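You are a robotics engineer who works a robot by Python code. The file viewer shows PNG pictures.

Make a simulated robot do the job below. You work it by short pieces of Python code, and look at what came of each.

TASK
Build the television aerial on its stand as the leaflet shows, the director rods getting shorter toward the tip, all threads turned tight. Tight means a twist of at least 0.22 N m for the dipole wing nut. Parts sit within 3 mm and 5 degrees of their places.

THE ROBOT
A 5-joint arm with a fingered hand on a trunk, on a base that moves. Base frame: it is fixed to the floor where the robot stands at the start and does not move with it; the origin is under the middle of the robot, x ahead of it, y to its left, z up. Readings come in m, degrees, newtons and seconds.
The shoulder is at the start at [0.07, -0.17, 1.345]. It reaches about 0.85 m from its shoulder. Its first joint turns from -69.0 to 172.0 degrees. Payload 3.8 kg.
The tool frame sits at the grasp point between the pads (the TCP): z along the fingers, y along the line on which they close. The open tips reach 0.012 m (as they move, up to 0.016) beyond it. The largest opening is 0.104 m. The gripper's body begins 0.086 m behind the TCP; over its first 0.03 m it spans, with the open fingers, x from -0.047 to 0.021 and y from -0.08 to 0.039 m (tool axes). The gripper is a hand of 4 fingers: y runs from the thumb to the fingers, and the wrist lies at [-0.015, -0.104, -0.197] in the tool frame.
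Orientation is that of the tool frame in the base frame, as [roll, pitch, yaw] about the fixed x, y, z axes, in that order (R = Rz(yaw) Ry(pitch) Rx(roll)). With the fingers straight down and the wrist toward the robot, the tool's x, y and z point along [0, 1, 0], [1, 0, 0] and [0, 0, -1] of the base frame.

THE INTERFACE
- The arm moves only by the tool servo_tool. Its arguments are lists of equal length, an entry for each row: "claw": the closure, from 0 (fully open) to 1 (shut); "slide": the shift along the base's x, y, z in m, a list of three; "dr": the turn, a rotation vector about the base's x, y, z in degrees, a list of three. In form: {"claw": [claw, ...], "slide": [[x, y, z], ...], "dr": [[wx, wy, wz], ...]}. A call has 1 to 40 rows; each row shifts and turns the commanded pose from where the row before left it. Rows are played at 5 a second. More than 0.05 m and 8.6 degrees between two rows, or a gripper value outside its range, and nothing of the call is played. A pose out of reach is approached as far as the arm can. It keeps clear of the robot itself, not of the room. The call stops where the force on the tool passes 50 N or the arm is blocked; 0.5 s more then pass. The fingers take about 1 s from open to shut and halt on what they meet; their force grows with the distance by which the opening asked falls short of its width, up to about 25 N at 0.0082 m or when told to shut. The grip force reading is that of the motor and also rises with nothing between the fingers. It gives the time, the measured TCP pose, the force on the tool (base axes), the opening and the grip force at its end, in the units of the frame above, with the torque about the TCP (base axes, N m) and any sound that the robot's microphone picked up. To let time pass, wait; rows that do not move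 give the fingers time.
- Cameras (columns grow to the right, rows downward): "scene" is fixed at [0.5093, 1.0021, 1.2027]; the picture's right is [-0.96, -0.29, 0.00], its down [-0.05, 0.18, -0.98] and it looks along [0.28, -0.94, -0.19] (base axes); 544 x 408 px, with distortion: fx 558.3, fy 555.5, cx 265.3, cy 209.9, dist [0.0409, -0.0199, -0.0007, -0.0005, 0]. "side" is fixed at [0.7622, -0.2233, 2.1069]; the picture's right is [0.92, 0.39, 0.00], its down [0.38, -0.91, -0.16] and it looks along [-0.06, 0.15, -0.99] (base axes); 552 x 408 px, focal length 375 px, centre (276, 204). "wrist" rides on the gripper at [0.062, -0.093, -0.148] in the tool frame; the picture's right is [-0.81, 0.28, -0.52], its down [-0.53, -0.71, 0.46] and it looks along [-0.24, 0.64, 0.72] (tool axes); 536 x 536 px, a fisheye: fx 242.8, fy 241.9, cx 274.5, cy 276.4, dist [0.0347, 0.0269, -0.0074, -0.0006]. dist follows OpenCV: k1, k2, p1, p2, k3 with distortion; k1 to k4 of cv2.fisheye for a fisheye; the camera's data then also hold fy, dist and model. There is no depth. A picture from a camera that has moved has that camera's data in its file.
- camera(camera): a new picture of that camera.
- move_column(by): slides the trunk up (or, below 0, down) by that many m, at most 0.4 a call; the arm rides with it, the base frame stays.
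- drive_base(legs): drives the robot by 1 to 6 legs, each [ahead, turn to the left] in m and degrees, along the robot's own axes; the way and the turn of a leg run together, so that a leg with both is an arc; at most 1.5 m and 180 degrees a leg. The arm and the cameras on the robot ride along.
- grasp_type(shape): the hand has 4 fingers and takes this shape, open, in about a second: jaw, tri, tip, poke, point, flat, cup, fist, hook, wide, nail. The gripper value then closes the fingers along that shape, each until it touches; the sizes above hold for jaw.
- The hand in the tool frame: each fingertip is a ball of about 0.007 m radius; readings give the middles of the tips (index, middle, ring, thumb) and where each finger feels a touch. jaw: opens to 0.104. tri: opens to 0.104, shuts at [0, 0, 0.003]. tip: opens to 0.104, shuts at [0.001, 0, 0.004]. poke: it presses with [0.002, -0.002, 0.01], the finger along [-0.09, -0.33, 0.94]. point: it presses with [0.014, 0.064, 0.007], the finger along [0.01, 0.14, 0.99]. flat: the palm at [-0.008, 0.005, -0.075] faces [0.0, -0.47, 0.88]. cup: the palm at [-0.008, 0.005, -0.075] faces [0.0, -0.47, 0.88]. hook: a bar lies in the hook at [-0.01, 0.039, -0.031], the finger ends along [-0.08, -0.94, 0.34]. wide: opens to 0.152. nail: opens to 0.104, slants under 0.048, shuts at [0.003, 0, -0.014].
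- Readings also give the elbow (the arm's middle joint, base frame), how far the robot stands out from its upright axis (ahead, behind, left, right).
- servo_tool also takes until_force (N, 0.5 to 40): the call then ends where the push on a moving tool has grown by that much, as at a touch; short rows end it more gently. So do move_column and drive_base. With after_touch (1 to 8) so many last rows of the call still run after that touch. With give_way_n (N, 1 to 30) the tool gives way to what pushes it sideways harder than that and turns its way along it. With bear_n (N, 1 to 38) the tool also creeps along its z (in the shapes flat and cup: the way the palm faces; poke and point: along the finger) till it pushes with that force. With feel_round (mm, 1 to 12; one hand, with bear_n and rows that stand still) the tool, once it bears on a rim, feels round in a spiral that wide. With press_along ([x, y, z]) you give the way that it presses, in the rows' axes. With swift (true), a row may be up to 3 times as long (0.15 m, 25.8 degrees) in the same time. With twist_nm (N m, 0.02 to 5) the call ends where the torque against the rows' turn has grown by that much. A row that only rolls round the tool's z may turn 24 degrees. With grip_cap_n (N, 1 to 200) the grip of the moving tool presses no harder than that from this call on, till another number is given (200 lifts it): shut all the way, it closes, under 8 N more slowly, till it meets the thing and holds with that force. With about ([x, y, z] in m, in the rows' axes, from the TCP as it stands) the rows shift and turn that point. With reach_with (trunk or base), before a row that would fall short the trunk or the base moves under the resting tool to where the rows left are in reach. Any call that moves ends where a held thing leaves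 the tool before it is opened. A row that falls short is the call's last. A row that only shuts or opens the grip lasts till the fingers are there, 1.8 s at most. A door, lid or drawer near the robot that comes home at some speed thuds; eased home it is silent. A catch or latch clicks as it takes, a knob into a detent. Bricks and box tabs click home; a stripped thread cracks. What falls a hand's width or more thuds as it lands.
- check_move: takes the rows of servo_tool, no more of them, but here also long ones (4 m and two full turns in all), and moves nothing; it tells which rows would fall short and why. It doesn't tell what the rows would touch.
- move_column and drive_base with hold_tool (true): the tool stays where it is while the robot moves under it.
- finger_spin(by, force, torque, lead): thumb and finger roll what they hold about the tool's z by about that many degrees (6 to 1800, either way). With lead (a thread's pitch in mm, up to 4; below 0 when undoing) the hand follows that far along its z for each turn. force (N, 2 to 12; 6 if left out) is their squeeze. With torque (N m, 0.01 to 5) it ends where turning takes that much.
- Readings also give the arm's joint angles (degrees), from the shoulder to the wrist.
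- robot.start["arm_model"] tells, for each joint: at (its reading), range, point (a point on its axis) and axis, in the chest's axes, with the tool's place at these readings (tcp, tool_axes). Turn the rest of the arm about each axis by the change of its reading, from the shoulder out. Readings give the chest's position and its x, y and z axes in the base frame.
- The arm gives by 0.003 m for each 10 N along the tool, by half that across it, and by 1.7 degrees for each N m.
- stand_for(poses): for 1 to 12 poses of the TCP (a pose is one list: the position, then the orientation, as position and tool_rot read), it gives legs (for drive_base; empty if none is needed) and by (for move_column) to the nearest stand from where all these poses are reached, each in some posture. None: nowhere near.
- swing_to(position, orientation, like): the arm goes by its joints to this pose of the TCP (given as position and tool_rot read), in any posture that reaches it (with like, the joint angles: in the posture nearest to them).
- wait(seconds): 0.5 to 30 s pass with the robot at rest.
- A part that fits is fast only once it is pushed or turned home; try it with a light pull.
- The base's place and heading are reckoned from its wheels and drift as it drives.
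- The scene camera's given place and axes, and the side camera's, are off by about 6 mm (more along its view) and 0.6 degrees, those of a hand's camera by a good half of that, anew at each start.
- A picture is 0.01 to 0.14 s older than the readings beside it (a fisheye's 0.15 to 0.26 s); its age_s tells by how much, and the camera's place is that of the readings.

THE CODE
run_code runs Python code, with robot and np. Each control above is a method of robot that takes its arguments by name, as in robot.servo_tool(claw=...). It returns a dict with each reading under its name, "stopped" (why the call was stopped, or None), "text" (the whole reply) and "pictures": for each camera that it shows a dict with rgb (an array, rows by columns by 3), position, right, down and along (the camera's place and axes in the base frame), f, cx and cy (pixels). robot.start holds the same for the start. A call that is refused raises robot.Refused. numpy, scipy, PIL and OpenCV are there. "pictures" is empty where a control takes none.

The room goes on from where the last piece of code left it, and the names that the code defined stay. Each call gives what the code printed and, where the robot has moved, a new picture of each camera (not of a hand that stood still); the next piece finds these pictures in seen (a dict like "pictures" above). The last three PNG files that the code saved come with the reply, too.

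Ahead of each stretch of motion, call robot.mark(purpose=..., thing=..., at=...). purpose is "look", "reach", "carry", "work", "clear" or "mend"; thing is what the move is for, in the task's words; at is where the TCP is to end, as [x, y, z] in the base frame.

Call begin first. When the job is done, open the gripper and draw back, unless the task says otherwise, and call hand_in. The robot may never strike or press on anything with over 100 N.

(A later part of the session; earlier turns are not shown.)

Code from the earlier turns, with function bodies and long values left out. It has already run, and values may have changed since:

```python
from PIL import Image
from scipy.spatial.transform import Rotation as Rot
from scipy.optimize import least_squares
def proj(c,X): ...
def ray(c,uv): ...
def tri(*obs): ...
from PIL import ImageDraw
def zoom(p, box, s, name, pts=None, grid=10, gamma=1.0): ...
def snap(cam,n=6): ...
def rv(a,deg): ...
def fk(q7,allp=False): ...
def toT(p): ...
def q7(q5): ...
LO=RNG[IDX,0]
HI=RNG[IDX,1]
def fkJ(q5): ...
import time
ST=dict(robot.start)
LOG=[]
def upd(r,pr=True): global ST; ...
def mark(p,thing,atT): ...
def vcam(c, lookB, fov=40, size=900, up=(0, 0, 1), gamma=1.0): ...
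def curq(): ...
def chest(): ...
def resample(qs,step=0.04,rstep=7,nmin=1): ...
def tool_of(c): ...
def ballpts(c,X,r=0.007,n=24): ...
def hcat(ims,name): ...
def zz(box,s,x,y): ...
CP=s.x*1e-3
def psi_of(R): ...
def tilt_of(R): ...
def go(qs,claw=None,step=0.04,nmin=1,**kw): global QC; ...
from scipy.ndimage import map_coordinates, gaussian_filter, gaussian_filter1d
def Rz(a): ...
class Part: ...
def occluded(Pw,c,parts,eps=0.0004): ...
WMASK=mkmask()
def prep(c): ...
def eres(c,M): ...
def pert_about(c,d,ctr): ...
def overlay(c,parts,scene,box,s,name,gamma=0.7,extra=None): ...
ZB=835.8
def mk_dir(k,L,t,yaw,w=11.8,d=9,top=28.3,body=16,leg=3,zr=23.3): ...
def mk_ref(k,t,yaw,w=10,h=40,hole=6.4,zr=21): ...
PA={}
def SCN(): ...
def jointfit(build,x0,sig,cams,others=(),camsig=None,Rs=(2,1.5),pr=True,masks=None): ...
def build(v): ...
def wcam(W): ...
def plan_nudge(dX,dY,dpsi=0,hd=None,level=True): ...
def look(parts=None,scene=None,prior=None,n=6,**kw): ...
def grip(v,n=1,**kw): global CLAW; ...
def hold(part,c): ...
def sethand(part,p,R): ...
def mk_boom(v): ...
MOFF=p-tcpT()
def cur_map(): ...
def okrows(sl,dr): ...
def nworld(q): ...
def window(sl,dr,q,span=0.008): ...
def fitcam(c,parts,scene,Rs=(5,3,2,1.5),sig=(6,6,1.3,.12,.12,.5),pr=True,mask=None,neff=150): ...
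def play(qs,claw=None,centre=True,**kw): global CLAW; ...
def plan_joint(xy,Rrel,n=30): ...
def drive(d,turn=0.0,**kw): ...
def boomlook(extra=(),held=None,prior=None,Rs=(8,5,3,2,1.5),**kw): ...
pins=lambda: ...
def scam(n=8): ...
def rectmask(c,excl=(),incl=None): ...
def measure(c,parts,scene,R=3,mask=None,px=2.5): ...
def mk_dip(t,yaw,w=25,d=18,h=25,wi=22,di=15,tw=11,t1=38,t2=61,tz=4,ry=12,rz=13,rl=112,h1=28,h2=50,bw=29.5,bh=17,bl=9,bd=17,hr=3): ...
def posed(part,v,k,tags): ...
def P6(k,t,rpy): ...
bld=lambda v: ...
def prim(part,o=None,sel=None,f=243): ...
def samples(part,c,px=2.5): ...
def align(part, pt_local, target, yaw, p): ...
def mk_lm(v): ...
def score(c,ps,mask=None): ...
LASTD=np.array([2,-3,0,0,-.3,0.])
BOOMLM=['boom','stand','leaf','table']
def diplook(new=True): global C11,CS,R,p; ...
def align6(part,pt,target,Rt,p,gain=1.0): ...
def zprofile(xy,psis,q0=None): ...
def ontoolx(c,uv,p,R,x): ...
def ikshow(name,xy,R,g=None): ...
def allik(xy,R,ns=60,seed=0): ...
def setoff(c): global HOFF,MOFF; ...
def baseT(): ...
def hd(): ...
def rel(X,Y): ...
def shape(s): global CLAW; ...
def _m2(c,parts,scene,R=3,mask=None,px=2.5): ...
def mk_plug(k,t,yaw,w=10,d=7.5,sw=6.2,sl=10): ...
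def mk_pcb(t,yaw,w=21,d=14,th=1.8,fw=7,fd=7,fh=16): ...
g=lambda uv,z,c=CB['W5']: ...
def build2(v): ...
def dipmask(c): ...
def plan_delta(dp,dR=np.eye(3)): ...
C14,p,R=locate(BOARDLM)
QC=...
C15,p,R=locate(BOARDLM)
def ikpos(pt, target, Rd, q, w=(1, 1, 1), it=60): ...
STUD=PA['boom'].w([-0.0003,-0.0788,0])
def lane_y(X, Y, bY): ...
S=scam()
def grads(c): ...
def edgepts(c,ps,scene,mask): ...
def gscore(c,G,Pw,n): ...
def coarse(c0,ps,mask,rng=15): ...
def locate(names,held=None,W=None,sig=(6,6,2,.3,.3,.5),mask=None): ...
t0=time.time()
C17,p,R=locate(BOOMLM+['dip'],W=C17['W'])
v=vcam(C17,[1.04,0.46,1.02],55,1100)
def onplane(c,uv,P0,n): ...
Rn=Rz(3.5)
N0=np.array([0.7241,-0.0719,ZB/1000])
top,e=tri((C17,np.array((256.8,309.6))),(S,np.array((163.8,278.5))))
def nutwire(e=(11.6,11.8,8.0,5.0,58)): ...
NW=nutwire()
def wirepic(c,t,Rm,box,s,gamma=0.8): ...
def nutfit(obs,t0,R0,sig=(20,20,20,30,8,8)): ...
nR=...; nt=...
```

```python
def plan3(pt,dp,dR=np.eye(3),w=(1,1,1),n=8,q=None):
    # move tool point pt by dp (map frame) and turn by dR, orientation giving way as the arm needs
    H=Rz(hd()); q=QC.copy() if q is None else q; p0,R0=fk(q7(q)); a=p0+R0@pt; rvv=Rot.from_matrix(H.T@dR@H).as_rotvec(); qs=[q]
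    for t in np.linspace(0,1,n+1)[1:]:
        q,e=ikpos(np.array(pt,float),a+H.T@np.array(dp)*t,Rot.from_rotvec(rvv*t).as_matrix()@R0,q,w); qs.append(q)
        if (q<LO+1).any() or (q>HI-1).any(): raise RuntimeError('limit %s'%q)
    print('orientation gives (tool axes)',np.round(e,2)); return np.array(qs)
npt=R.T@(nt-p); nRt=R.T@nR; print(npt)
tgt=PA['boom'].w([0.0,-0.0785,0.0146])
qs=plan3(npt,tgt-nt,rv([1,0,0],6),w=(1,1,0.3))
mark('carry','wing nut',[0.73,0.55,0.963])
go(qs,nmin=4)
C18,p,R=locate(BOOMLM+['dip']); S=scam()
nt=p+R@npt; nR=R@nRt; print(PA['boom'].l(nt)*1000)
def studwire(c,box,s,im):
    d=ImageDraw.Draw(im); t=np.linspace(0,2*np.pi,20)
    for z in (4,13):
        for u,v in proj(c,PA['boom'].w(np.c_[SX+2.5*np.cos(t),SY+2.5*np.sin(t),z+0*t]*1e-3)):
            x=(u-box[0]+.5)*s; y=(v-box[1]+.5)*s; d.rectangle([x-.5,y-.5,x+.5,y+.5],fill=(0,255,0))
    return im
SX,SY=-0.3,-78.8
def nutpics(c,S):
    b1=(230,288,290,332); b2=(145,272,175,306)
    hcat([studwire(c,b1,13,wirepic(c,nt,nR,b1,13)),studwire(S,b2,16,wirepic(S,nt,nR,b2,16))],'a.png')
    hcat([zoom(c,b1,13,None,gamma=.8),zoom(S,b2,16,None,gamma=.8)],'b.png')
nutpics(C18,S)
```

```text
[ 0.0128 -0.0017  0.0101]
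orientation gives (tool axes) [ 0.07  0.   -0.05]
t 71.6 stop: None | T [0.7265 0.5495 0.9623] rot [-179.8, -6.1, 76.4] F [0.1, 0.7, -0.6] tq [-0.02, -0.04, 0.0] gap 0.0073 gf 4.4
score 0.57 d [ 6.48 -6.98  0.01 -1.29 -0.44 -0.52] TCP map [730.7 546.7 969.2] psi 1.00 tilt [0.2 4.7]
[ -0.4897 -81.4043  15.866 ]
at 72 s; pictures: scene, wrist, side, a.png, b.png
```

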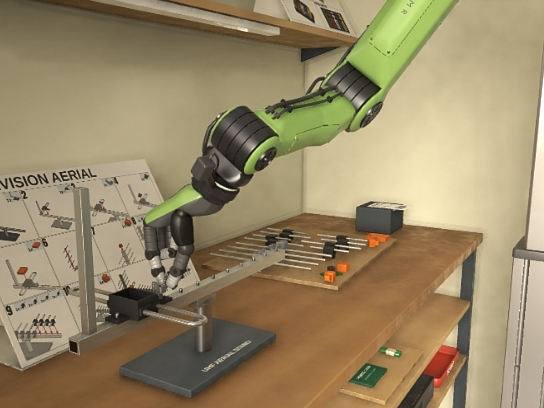

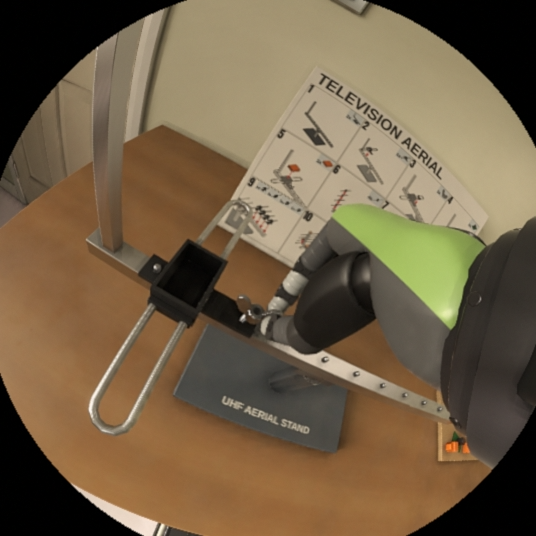

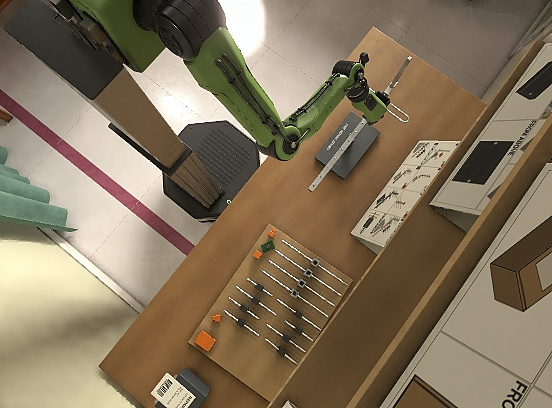

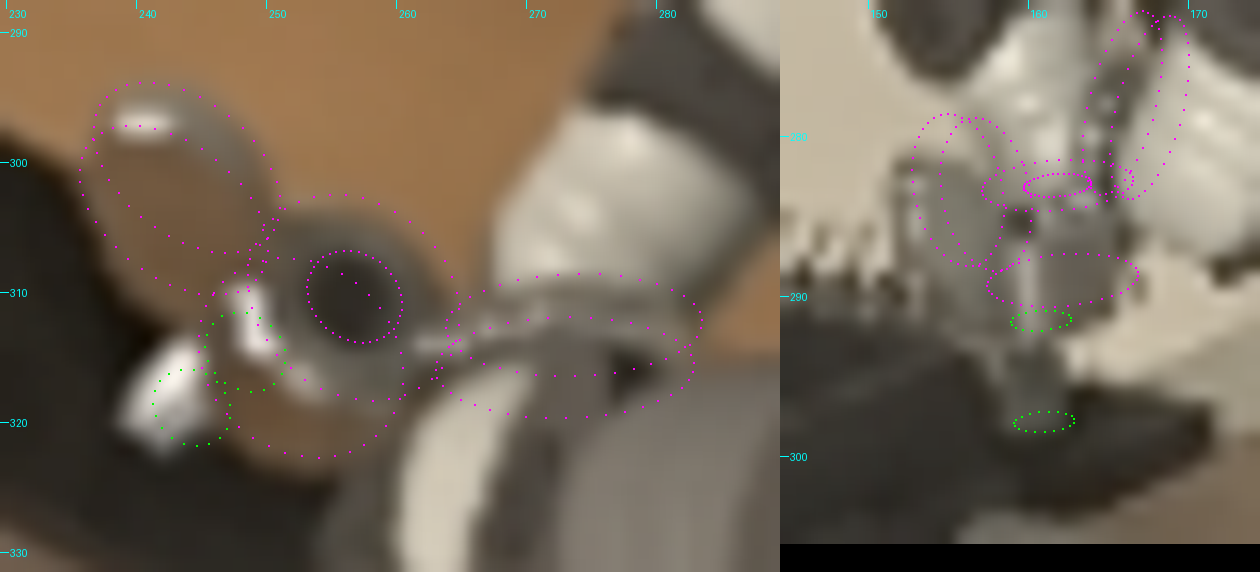

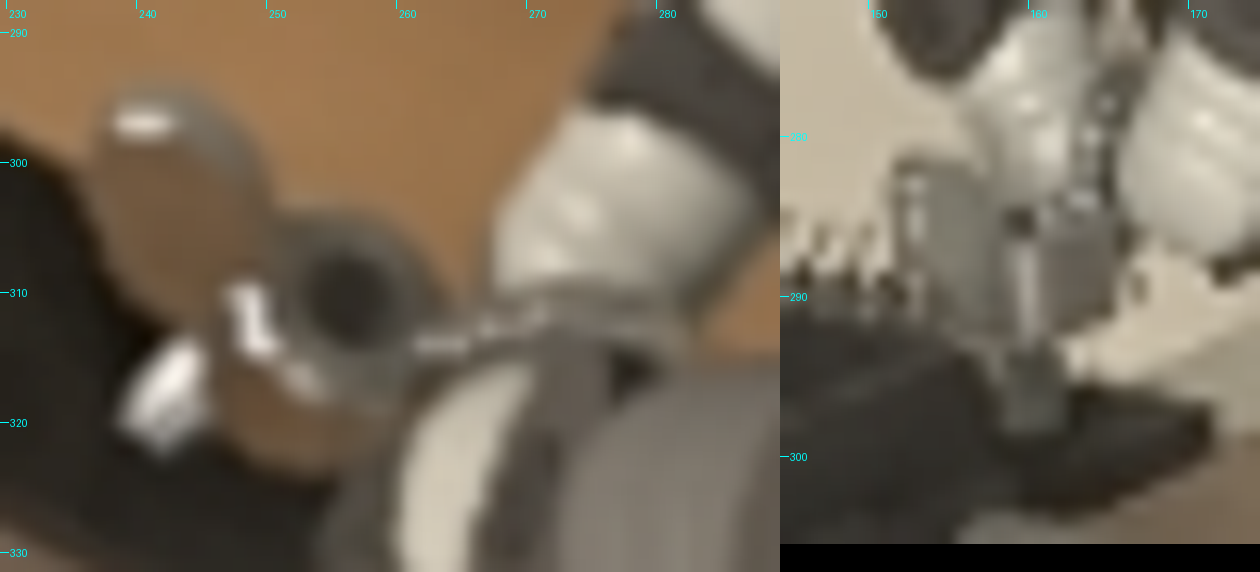

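```python
def resid(c,names,mask=None):
    for m in measure(c,[PA[k] for k in names],SCN(),3,mask):
        e=((proj(c,m['part'].w(m['P']))-m['uv'])*m['n']).sum(1)
        print(m['part'].name,m['ntot'],{int(k):(int((m['k']==k).sum()),round(float(np.median(e[m['k']==k])),1)) for k in np.unique(m['k']) if (m['k']==k).sum()>3})
resid(C18,BOOMLM+['dip'])
overlay(C18,SCN(),SCN(),(60,0,400,470),3,'a.png')
```

```text
boom 413 {1: (7, 1.0), 2: (57, 0.1), 3: (49, 0.2), 4: (41, -0.1), 6: (5, -0.3), 7: (5, -0.3), 9: (5, 1.4), 11: (64, -0.0), 12: (73, -0.8), 13: (81, -0.4)}
stand 126 {0: (25, 0.0), 1: (31, -0.1), 2: (67, -0.0)}
leaf 107 {0: (24, 0.1), 2: (73, 0.2), 3: (9, -1.0)}
table 76 {3: (29, 1.0), 5: (44, 0.2)}
dip 445 {0: (11, 0.3), 1: (24, -0.2), 3: (21, 0.2), 4: (18, 0.1), 5: (5, -0.4), 6: (4, -0.4), 7: (7, 0.3), 8: (9, -1.0), 9: (10, 0.2), 10: (28, -0.3), 11: (23, 0.3), 16: (17, 0.5), 17: (19, -1.0), 22: (21, 0.1), 23: (15, -0.1), 24: (21, -0.3), 25: (18, -0.1), 26: (42, 0.1), 27: (42, 0.2), 28: (20, 0.3), 29: (20, 0.8), 30: (5, 1.1)}
at 72 s; pictures: a.png
```

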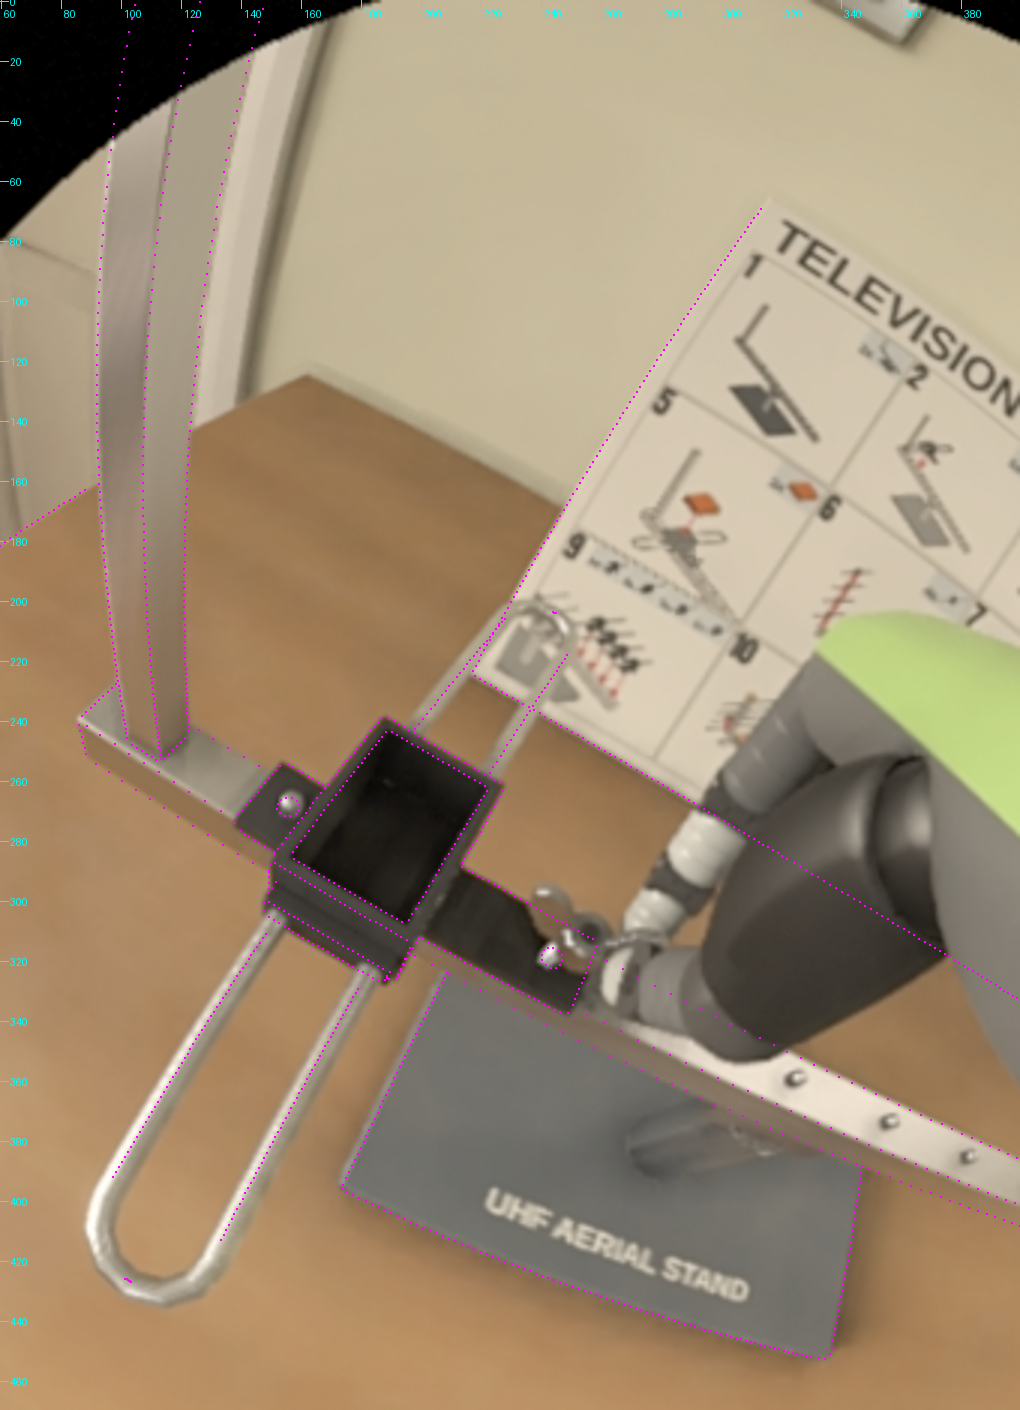

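```python
c0=prep(wcam(C18['W'])); ps=[PA[k] for k in BOOMLM+['dip']]
cands=[]
for st in [(5.8,-4.8,-1.2,-.43,-.29,-.52),(6,-4.5,-2.5,-.3,-.3,-.5),(6,-3.5,-2,-.2,-.3,-.5),(6,-5.5,-1,-.6,-.4,-.5)]:
    c=fitcam(pert_about(c0,np.array(st,float),tool_of(c0)[0]),ps,SCN(),Rs=(4,2.5,1.5,1.5),sig=(6,6,2,.2,.2,.4),pr=False); s=score(c,ps); cands.append((s,c)); print(round(s,3),np.round(c['d']+st,2),np.round(tool_of(c)[0]*1000,1))
c=max(cands,key=lambda a:a[0])[1]; c['W']=C18['W']; C18=c; resid(C18,BOOMLM+['dip'])
```

```text
0.57 [ 6.48 -6.98 -0.01 -1.29 -0.44 -0.53] [730.7 546.7 969.2]
0.563 [ 6.41 -7.03  0.14 -1.24 -0.43 -0.5 ] [730.6 546.7 969.3]
0.556 [ 6.36 -7.03  0.26 -1.19 -0.45 -0.49] [730.6 546.7 969.4]
0.57 [ 6.52 -6.96 -0.08 -1.31 -0.46 -0.54] [730.7 546.8 969.1]
boom 413 {1: (7, 0.9), 2: (57, 0.1), 3: (49, 0.2), 4: (41, -0.1), 6: (5, -0.4), 7: (5, -0.4), 9: (5, 1.3), 11: (64, -0.0), 12: (73, -0.7), 13: (81, -0.4)}
stand 126 {0: (25, 0.0), 1: (31, -0.1), 2: (67, -0.1)}
leaf 107 {0: (24, 0.1), 2: (73, 0.2), 3: (9, -1.1)}
table 76 {3: (29, 0.9), 5: (44, 0.1)}
dip 445 {0: (11, 0.3), 1: (24, -0.2), 3: (21, 0.2), 4: (18, 0.2), 5: (5, -0.4), 6: (4, -0.4), 7: (7, 0.3), 8: (9, -1.0), 9: (10, 0.1), 10: (28, -0.3), 11: (23, 0.3), 16: (17, 0.4), 17: (19, -1.0), 22: (21, 0.2), 23: (15, -0.1), 24: (21, -0.3), 25: (18, -0.1), 26: (42, 0.0), 27: (42, 0.2), 28: (20, 0.3), 29: (20, 0.8), 30: (5, 0.9)}
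at 72 s; pictures: none, as the robot has not moved
```

```python
p,R=tool_of(C18); ft=np.array(ST['fingertips']); print(ft)
zoom(S,(135,245,200,305),14,'a.png',pts=np.vstack([ballpts(S,p+R@ft[0]),ballpts(S,p+R@ft[3]),proj(S,pins())]))
print('du,dv per mm X,Y,Z',[np.round(proj(S,STUD+np.array(d)*1e-3)[0]-proj(S,STUD)[0],2) for d in np.eye(3)],[np.round(proj(C18,STUD+np.array(d)*1e-3)[0]-proj(C18,STUD)[0],2) for d in np.eye(3)])
overlay(S,[PA['boom'],PA['dip'],PA['stand']],SCN(),(60,240,290,400),5,'b.png')
```

```text
[[ 0.0006  0.007   0.0028]
 [-0.0089 -0.0029 -0.0553]
 [-0.0256 -0.0042 -0.0628]
 [ 0.001  -0.008   0.0021]]
du,dv per mm X,Y,Z [array([-0.56, -0.14]), array([-0.51,  0.22]), array([-0.02, -0.7 ])] [array([ 0.44, -1.  ]), array([-1.09, -0.59]), array([ 0.43, -0.44])]
at 72 s; pictures: a.png, b.png
```

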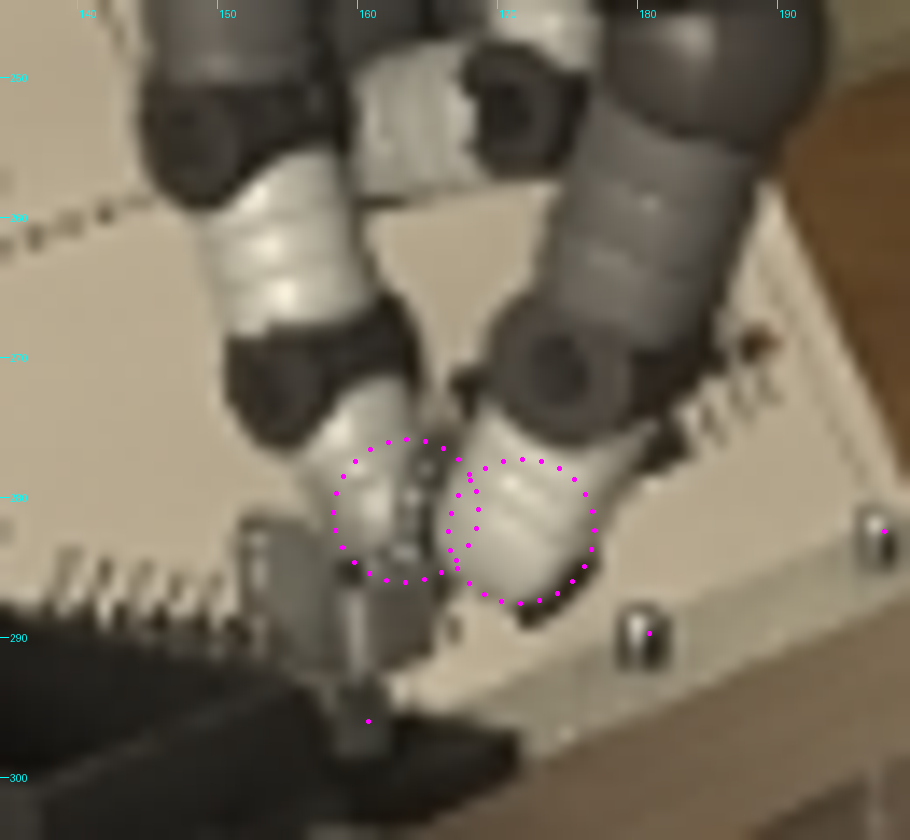

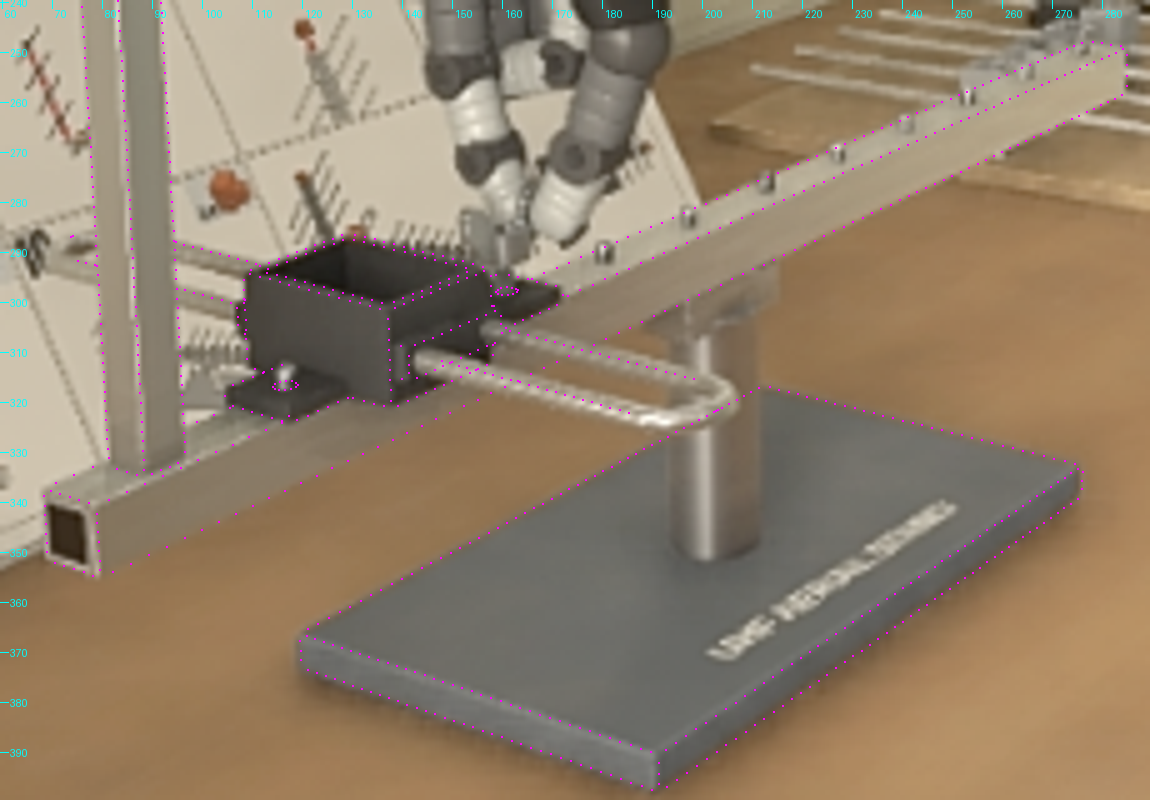

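```python
r=robot.camera(camera='wrist'); print(r.get('clock'),r['pictures']['wrist']['age_s'],C18['W']['age_s'],np.abs(r['pictures']['wrist']['rgb']-C18['W']['rgbf']).mean())
upd(robot.wait(seconds=0.5))
r=robot.camera(camera='wrist'); print(r.get('clock'),r['pictures']['wrist']['age_s'],np.abs(r['pictures']['wrist']['rgb']-C18['W']['rgbf']).mean())
C19,p,R=locate(BOOMLM+['dip']); S=scam()
nt=p+R@npt; nR=R@nRt; print(PA['boom'].l(nt)*1000)
nutpics(C19,S)
```

```text
None 0.225 0.225 11.496606674339743
t 72.1 stop: None | T [0.7265 0.5498 0.9622] rot [-179.8, -6.1, 76.4] F [0.3, 0.9, -0.5] tq [-0.03, 0.01, -0.03] gap 0.0073 gf 4.4
None 0.233 7.293358688522562
score 0.59 d [ 6.69 -6.57 -0.94 -0.27 -0.37 -0.5 ] TCP map [730.9 547.4 968.1] psi 1.01 tilt [0.15 5.71]
[ -0.2544 -80.5758  15.0828]
at 72 s; pictures: scene, wrist, side, a.png, b.png
```

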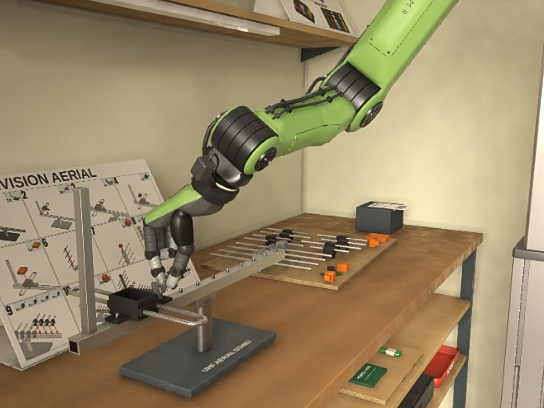

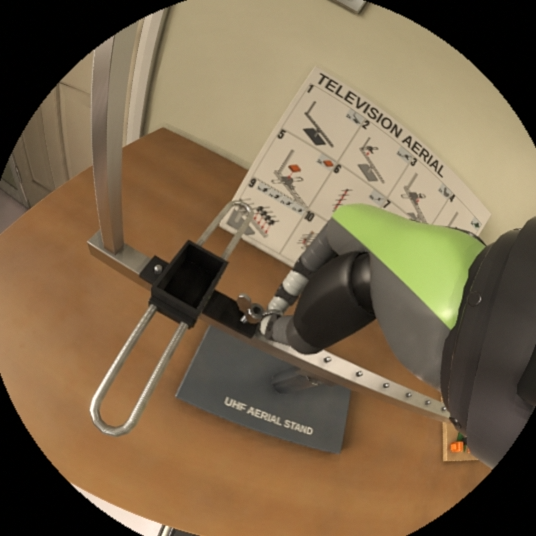

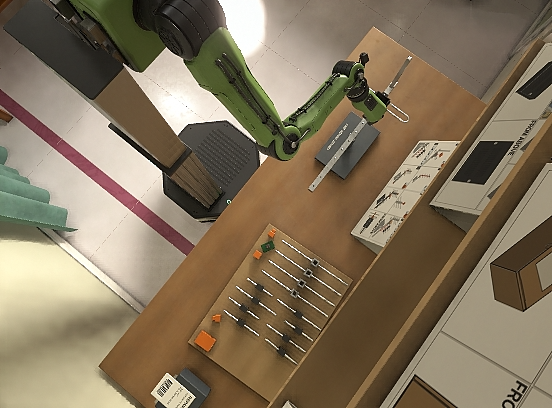

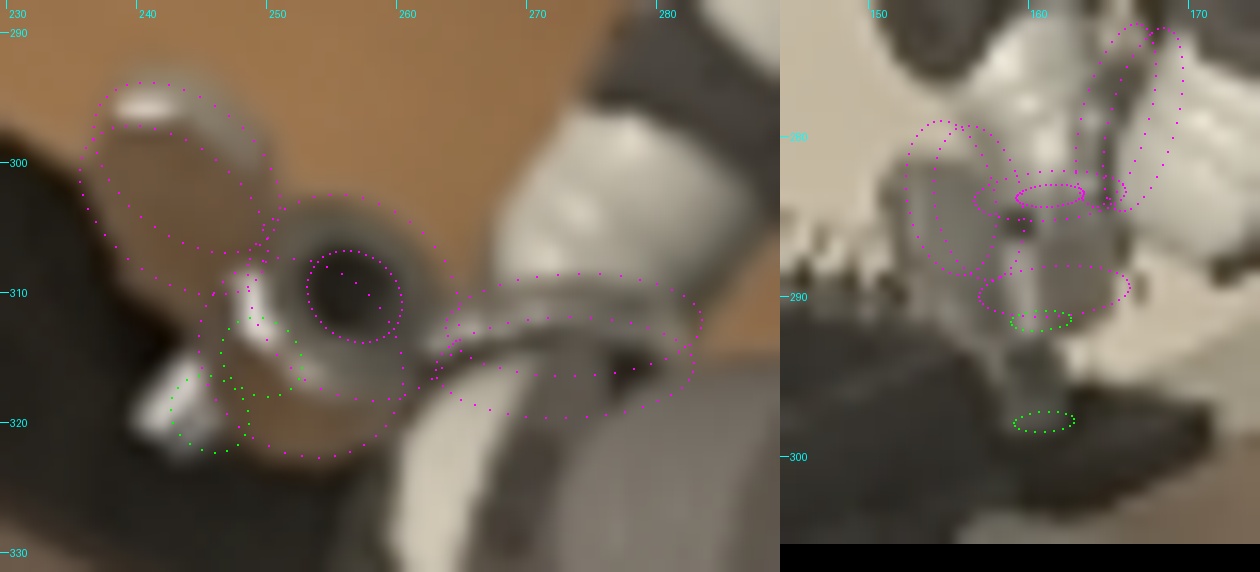

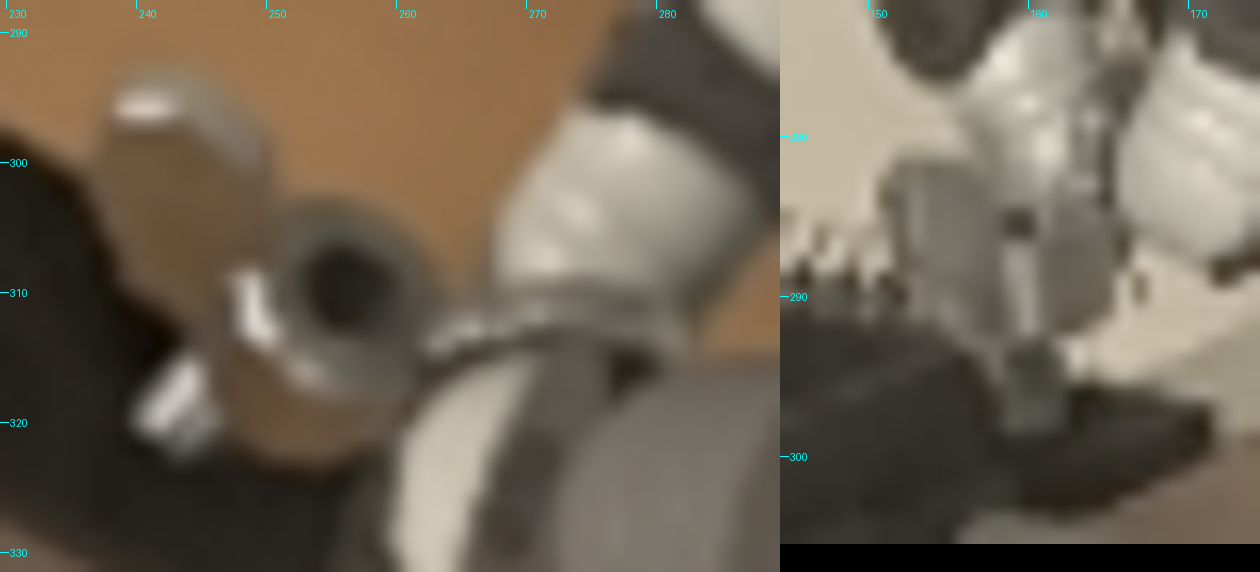

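```python
def settle(): upd(robot.wait(seconds=0.5),pr=False)
SX,SY=-0.3,-77.7
qs=plan3(npt,[-0.0022,0.0034,0.0009],w=(1,1,0.3))
go(qs,nmin=3); settle()
C19,p,R=locate(BOOMLM+['dip']); S=scam()
nt=p+R@npt; nR=R@nRt; print(PA['boom'].l(nt)*1000)
nutpics(C19,S)
```

```text
orientation gives (tool axes) [ 0.24  0.01 -0.18]
t 73.2 stop: None | T [0.7239 0.5532 0.9636] rot [-179.8, -6.1, 76.4] F [-0.4, 0.0, -0.2] tq [-0.01, 0.02, 0.02] gap 0.0073 gf 4.5
score 0.59 d [ 5.63 -7.12 -0.88 -0.23 -0.27 -0.46] TCP map [729.2 551.2 968.8] psi 1.07 tilt [-0.12  5.78]
[ -2.0316 -76.7208  15.786 ]
at 74 s; pictures: scene, wrist, side, a.png, b.png
```

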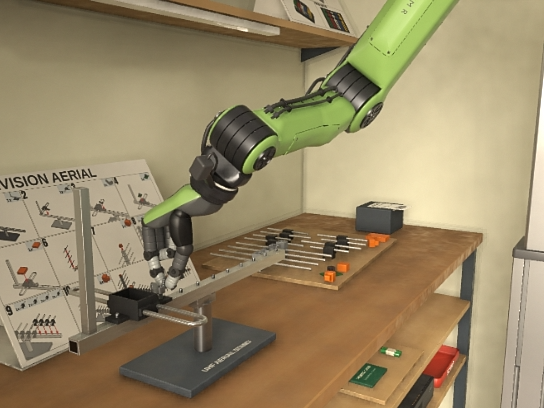

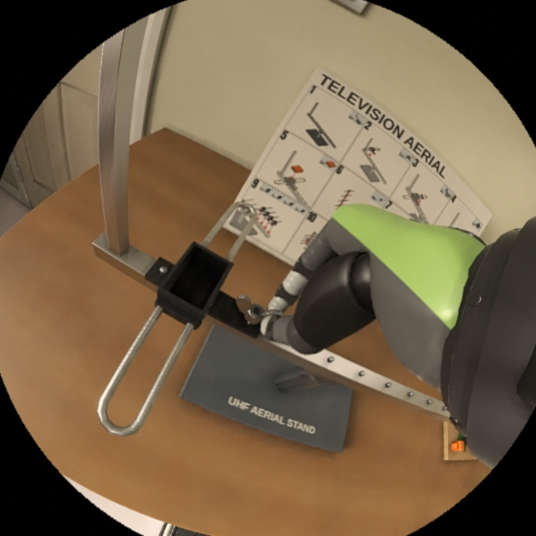

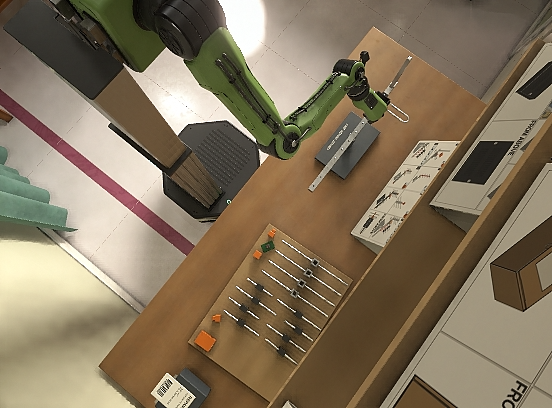

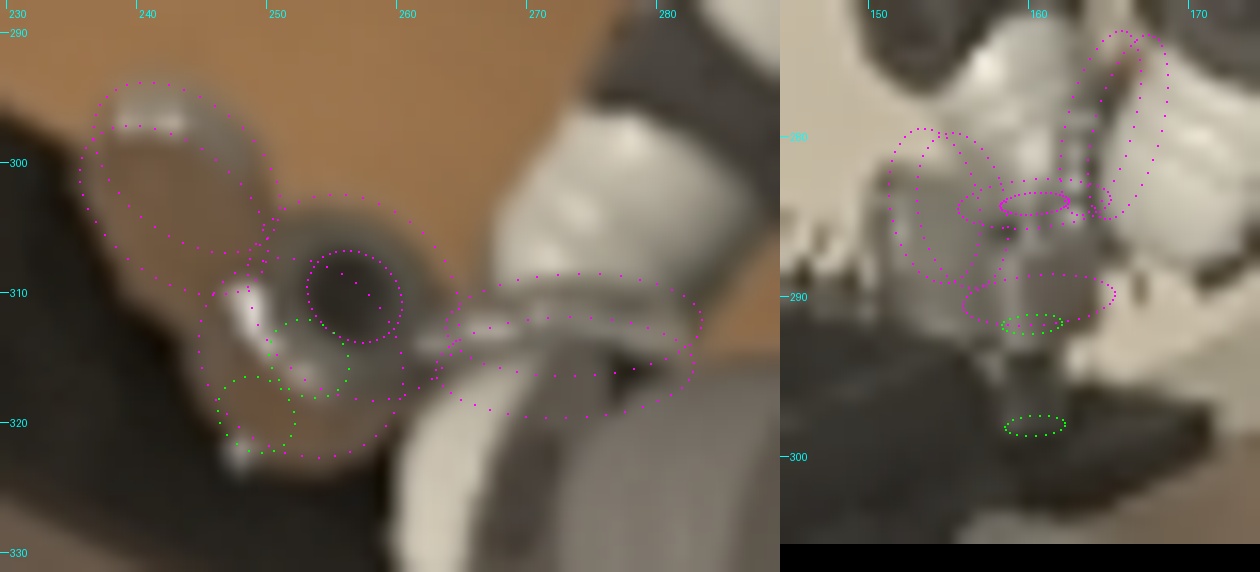

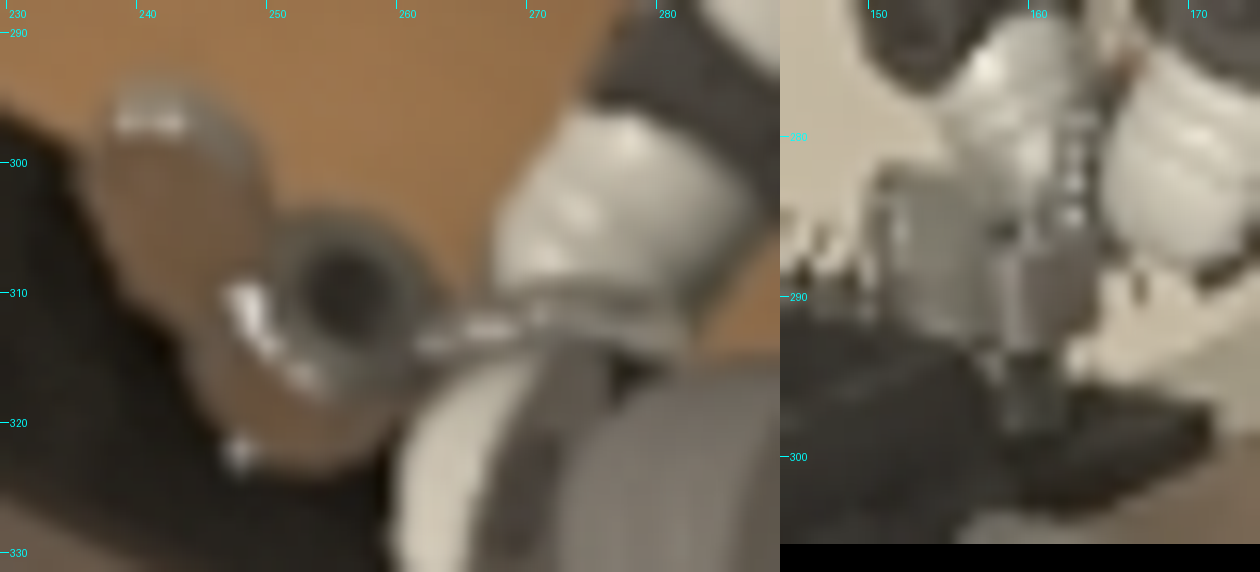

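```python
qs=plan3(npt,[-0.0002,-0.0004,-0.003],w=(1,1,0.3))
mark('work','wing nut',[0.724,0.553,0.960])
r=go(qs,nmin=4); settle()
C19,p,R=locate(BOOMLM+['dip']); S=scam(); print(ST['contact_force'],LOG[-1].get('touch'))
nt=p+R@npt; nR=R@nRt; print(PA['boom'].l(nt)*1000)
nutpics(C19,S)
```

```text
orientation gives (tool axes) [ 0.19  0.01 -0.14]
t 74.7 stop: None | T [0.7242 0.5526 0.9605] rot [-179.7, -6.1, 76.9] F [0.6, -0.8, 0.5] tq [0.01, -0.01, 0.01] gap 0.0072 gf 4.3
score 0.57 d [ 6.72 -6.83 -1.04 -0.31 -0.41 -0.49] TCP map [729.1 550.3 966.5] psi 1.55 tilt [-0.12  5.74]
[0.8, -0.7, 1.3] [[0.002, 0.0013, 0.0033], None, None, [0.0008, -0.0015, 0.0024]]
[ -2.1931 -77.7143  13.4495]
at 75 s; pictures: scene, wrist, side, a.png, b.png
```

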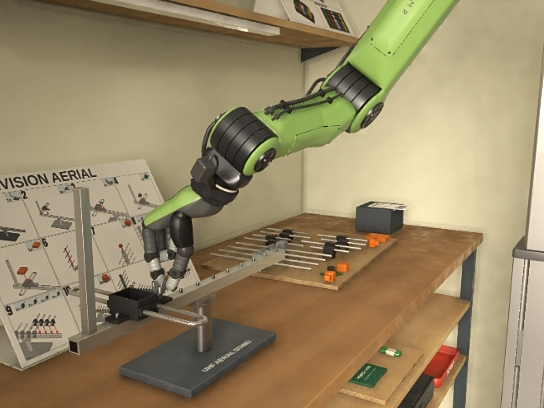

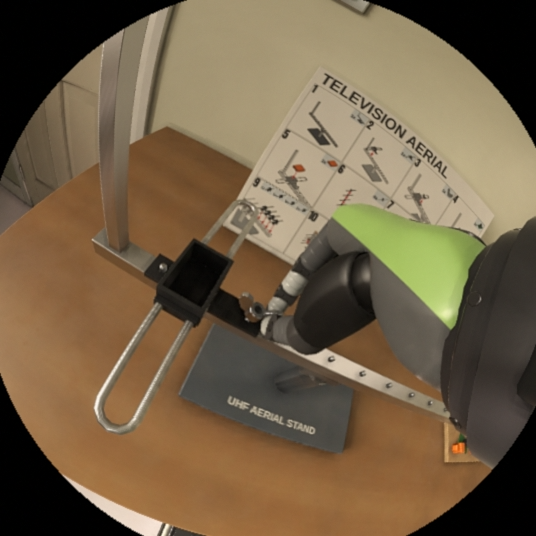

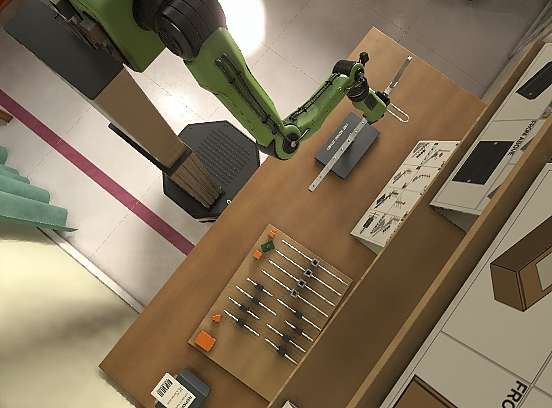

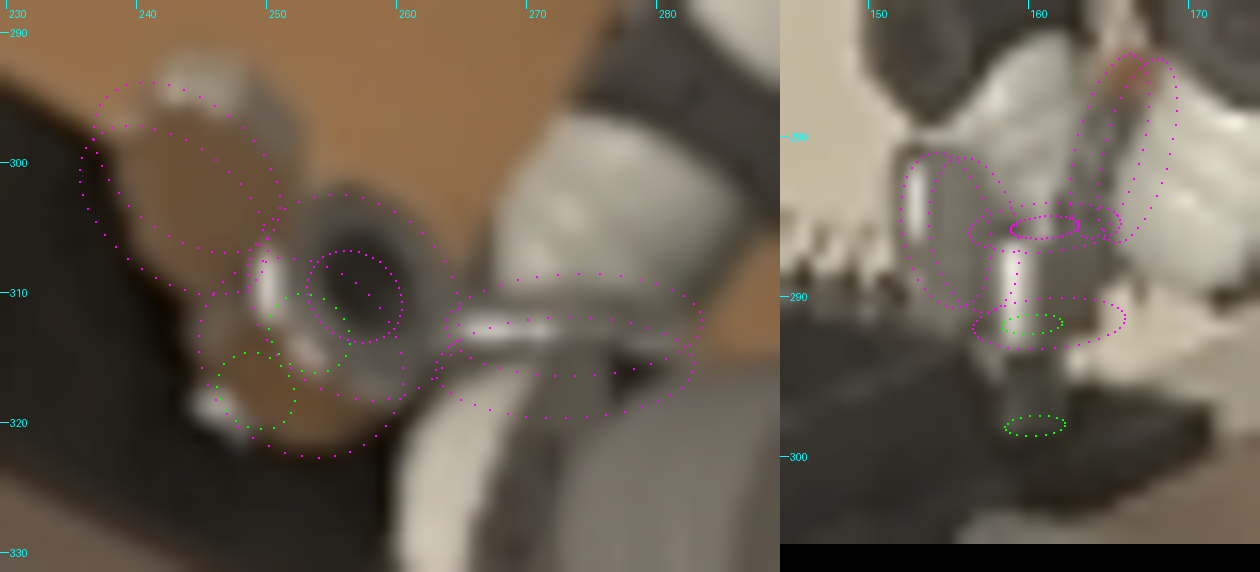

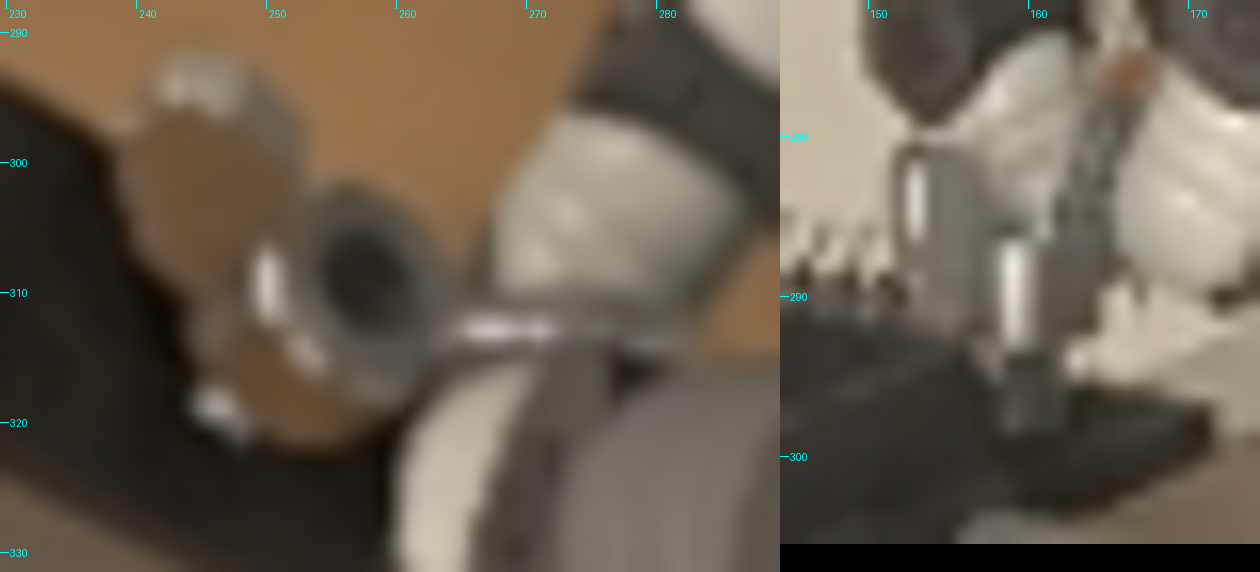

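```python
STUD=PA['boom'].w([-0.0003,-0.0778,0.0125]); npt=R.T@(STUD-p); print(npt)
def camclear(qs):
    C,Rc=chest(); out=[]
    for q in qs:
        p_,R_,J,pts=fkJ(q); w=lambda v: toT(Rc@v+C)+MOFF
        out.append(np.r_[w(p_+R_@CP),w(pts[3])])
    return np.round(np.array(out)*1000)
qs=plan3(npt,[0,0,-0.0002],Rz(-35),w=(1,0.4,4),n=10); print(camclear(qs[::5]))
mark('work','wing nut',[0.717,0.556,0.960])
rs=resample(qs,rstep=4); r=play(rs,twist_nm=0.12); QC=rs[-1] if r['stopped'] is None else curq(); settle()
C20,p,R=locate(BOOMLM+['dip']); S=scam(); print(ST['contact_force'],ST['ft_torque'],LOG[-1].get('touch'))
nt=STUD; nR=Rz(-30); print(R.T@(STUD-p))
nutpics(C20,S)
```

```text
[0.0126 0.0002 0.011 ]
orientation gives (tool axes) [ 3.15 -2.65  0.02]
[[ 638.  592. 1115.  628.  512. 1163.]
 [ 656.  617. 1118.  626.  544. 1167.]
 [ 680.  641. 1118.  631.  581. 1170.]]
t 77.8 stop: None | T [0.7176 0.5559 0.9611] rot [-176.5, -3.3, 41.9] F [0.3, 0.7, 0.3] tq [0.01, 0.04, -0.02] gap 0.0051 gf 4.6
score 0.59 d [ 4.65 -6.23 -0.92 -0.13 -0.09 -0.48] TCP map [722.6 553.3 965.9] psi -33.35 tilt [-1.04  4.42]
[-0.1, -0.3, 0.8] [-0.01, 0.01, -0.03] [[0.0017, 0.0015, 0.0032], None, None, [0.0009, -0.0022, 0.002]]
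[ 0.0119 -0.      0.0098]
at 78 s; pictures: scene, wrist, side, a.png, b.png
```

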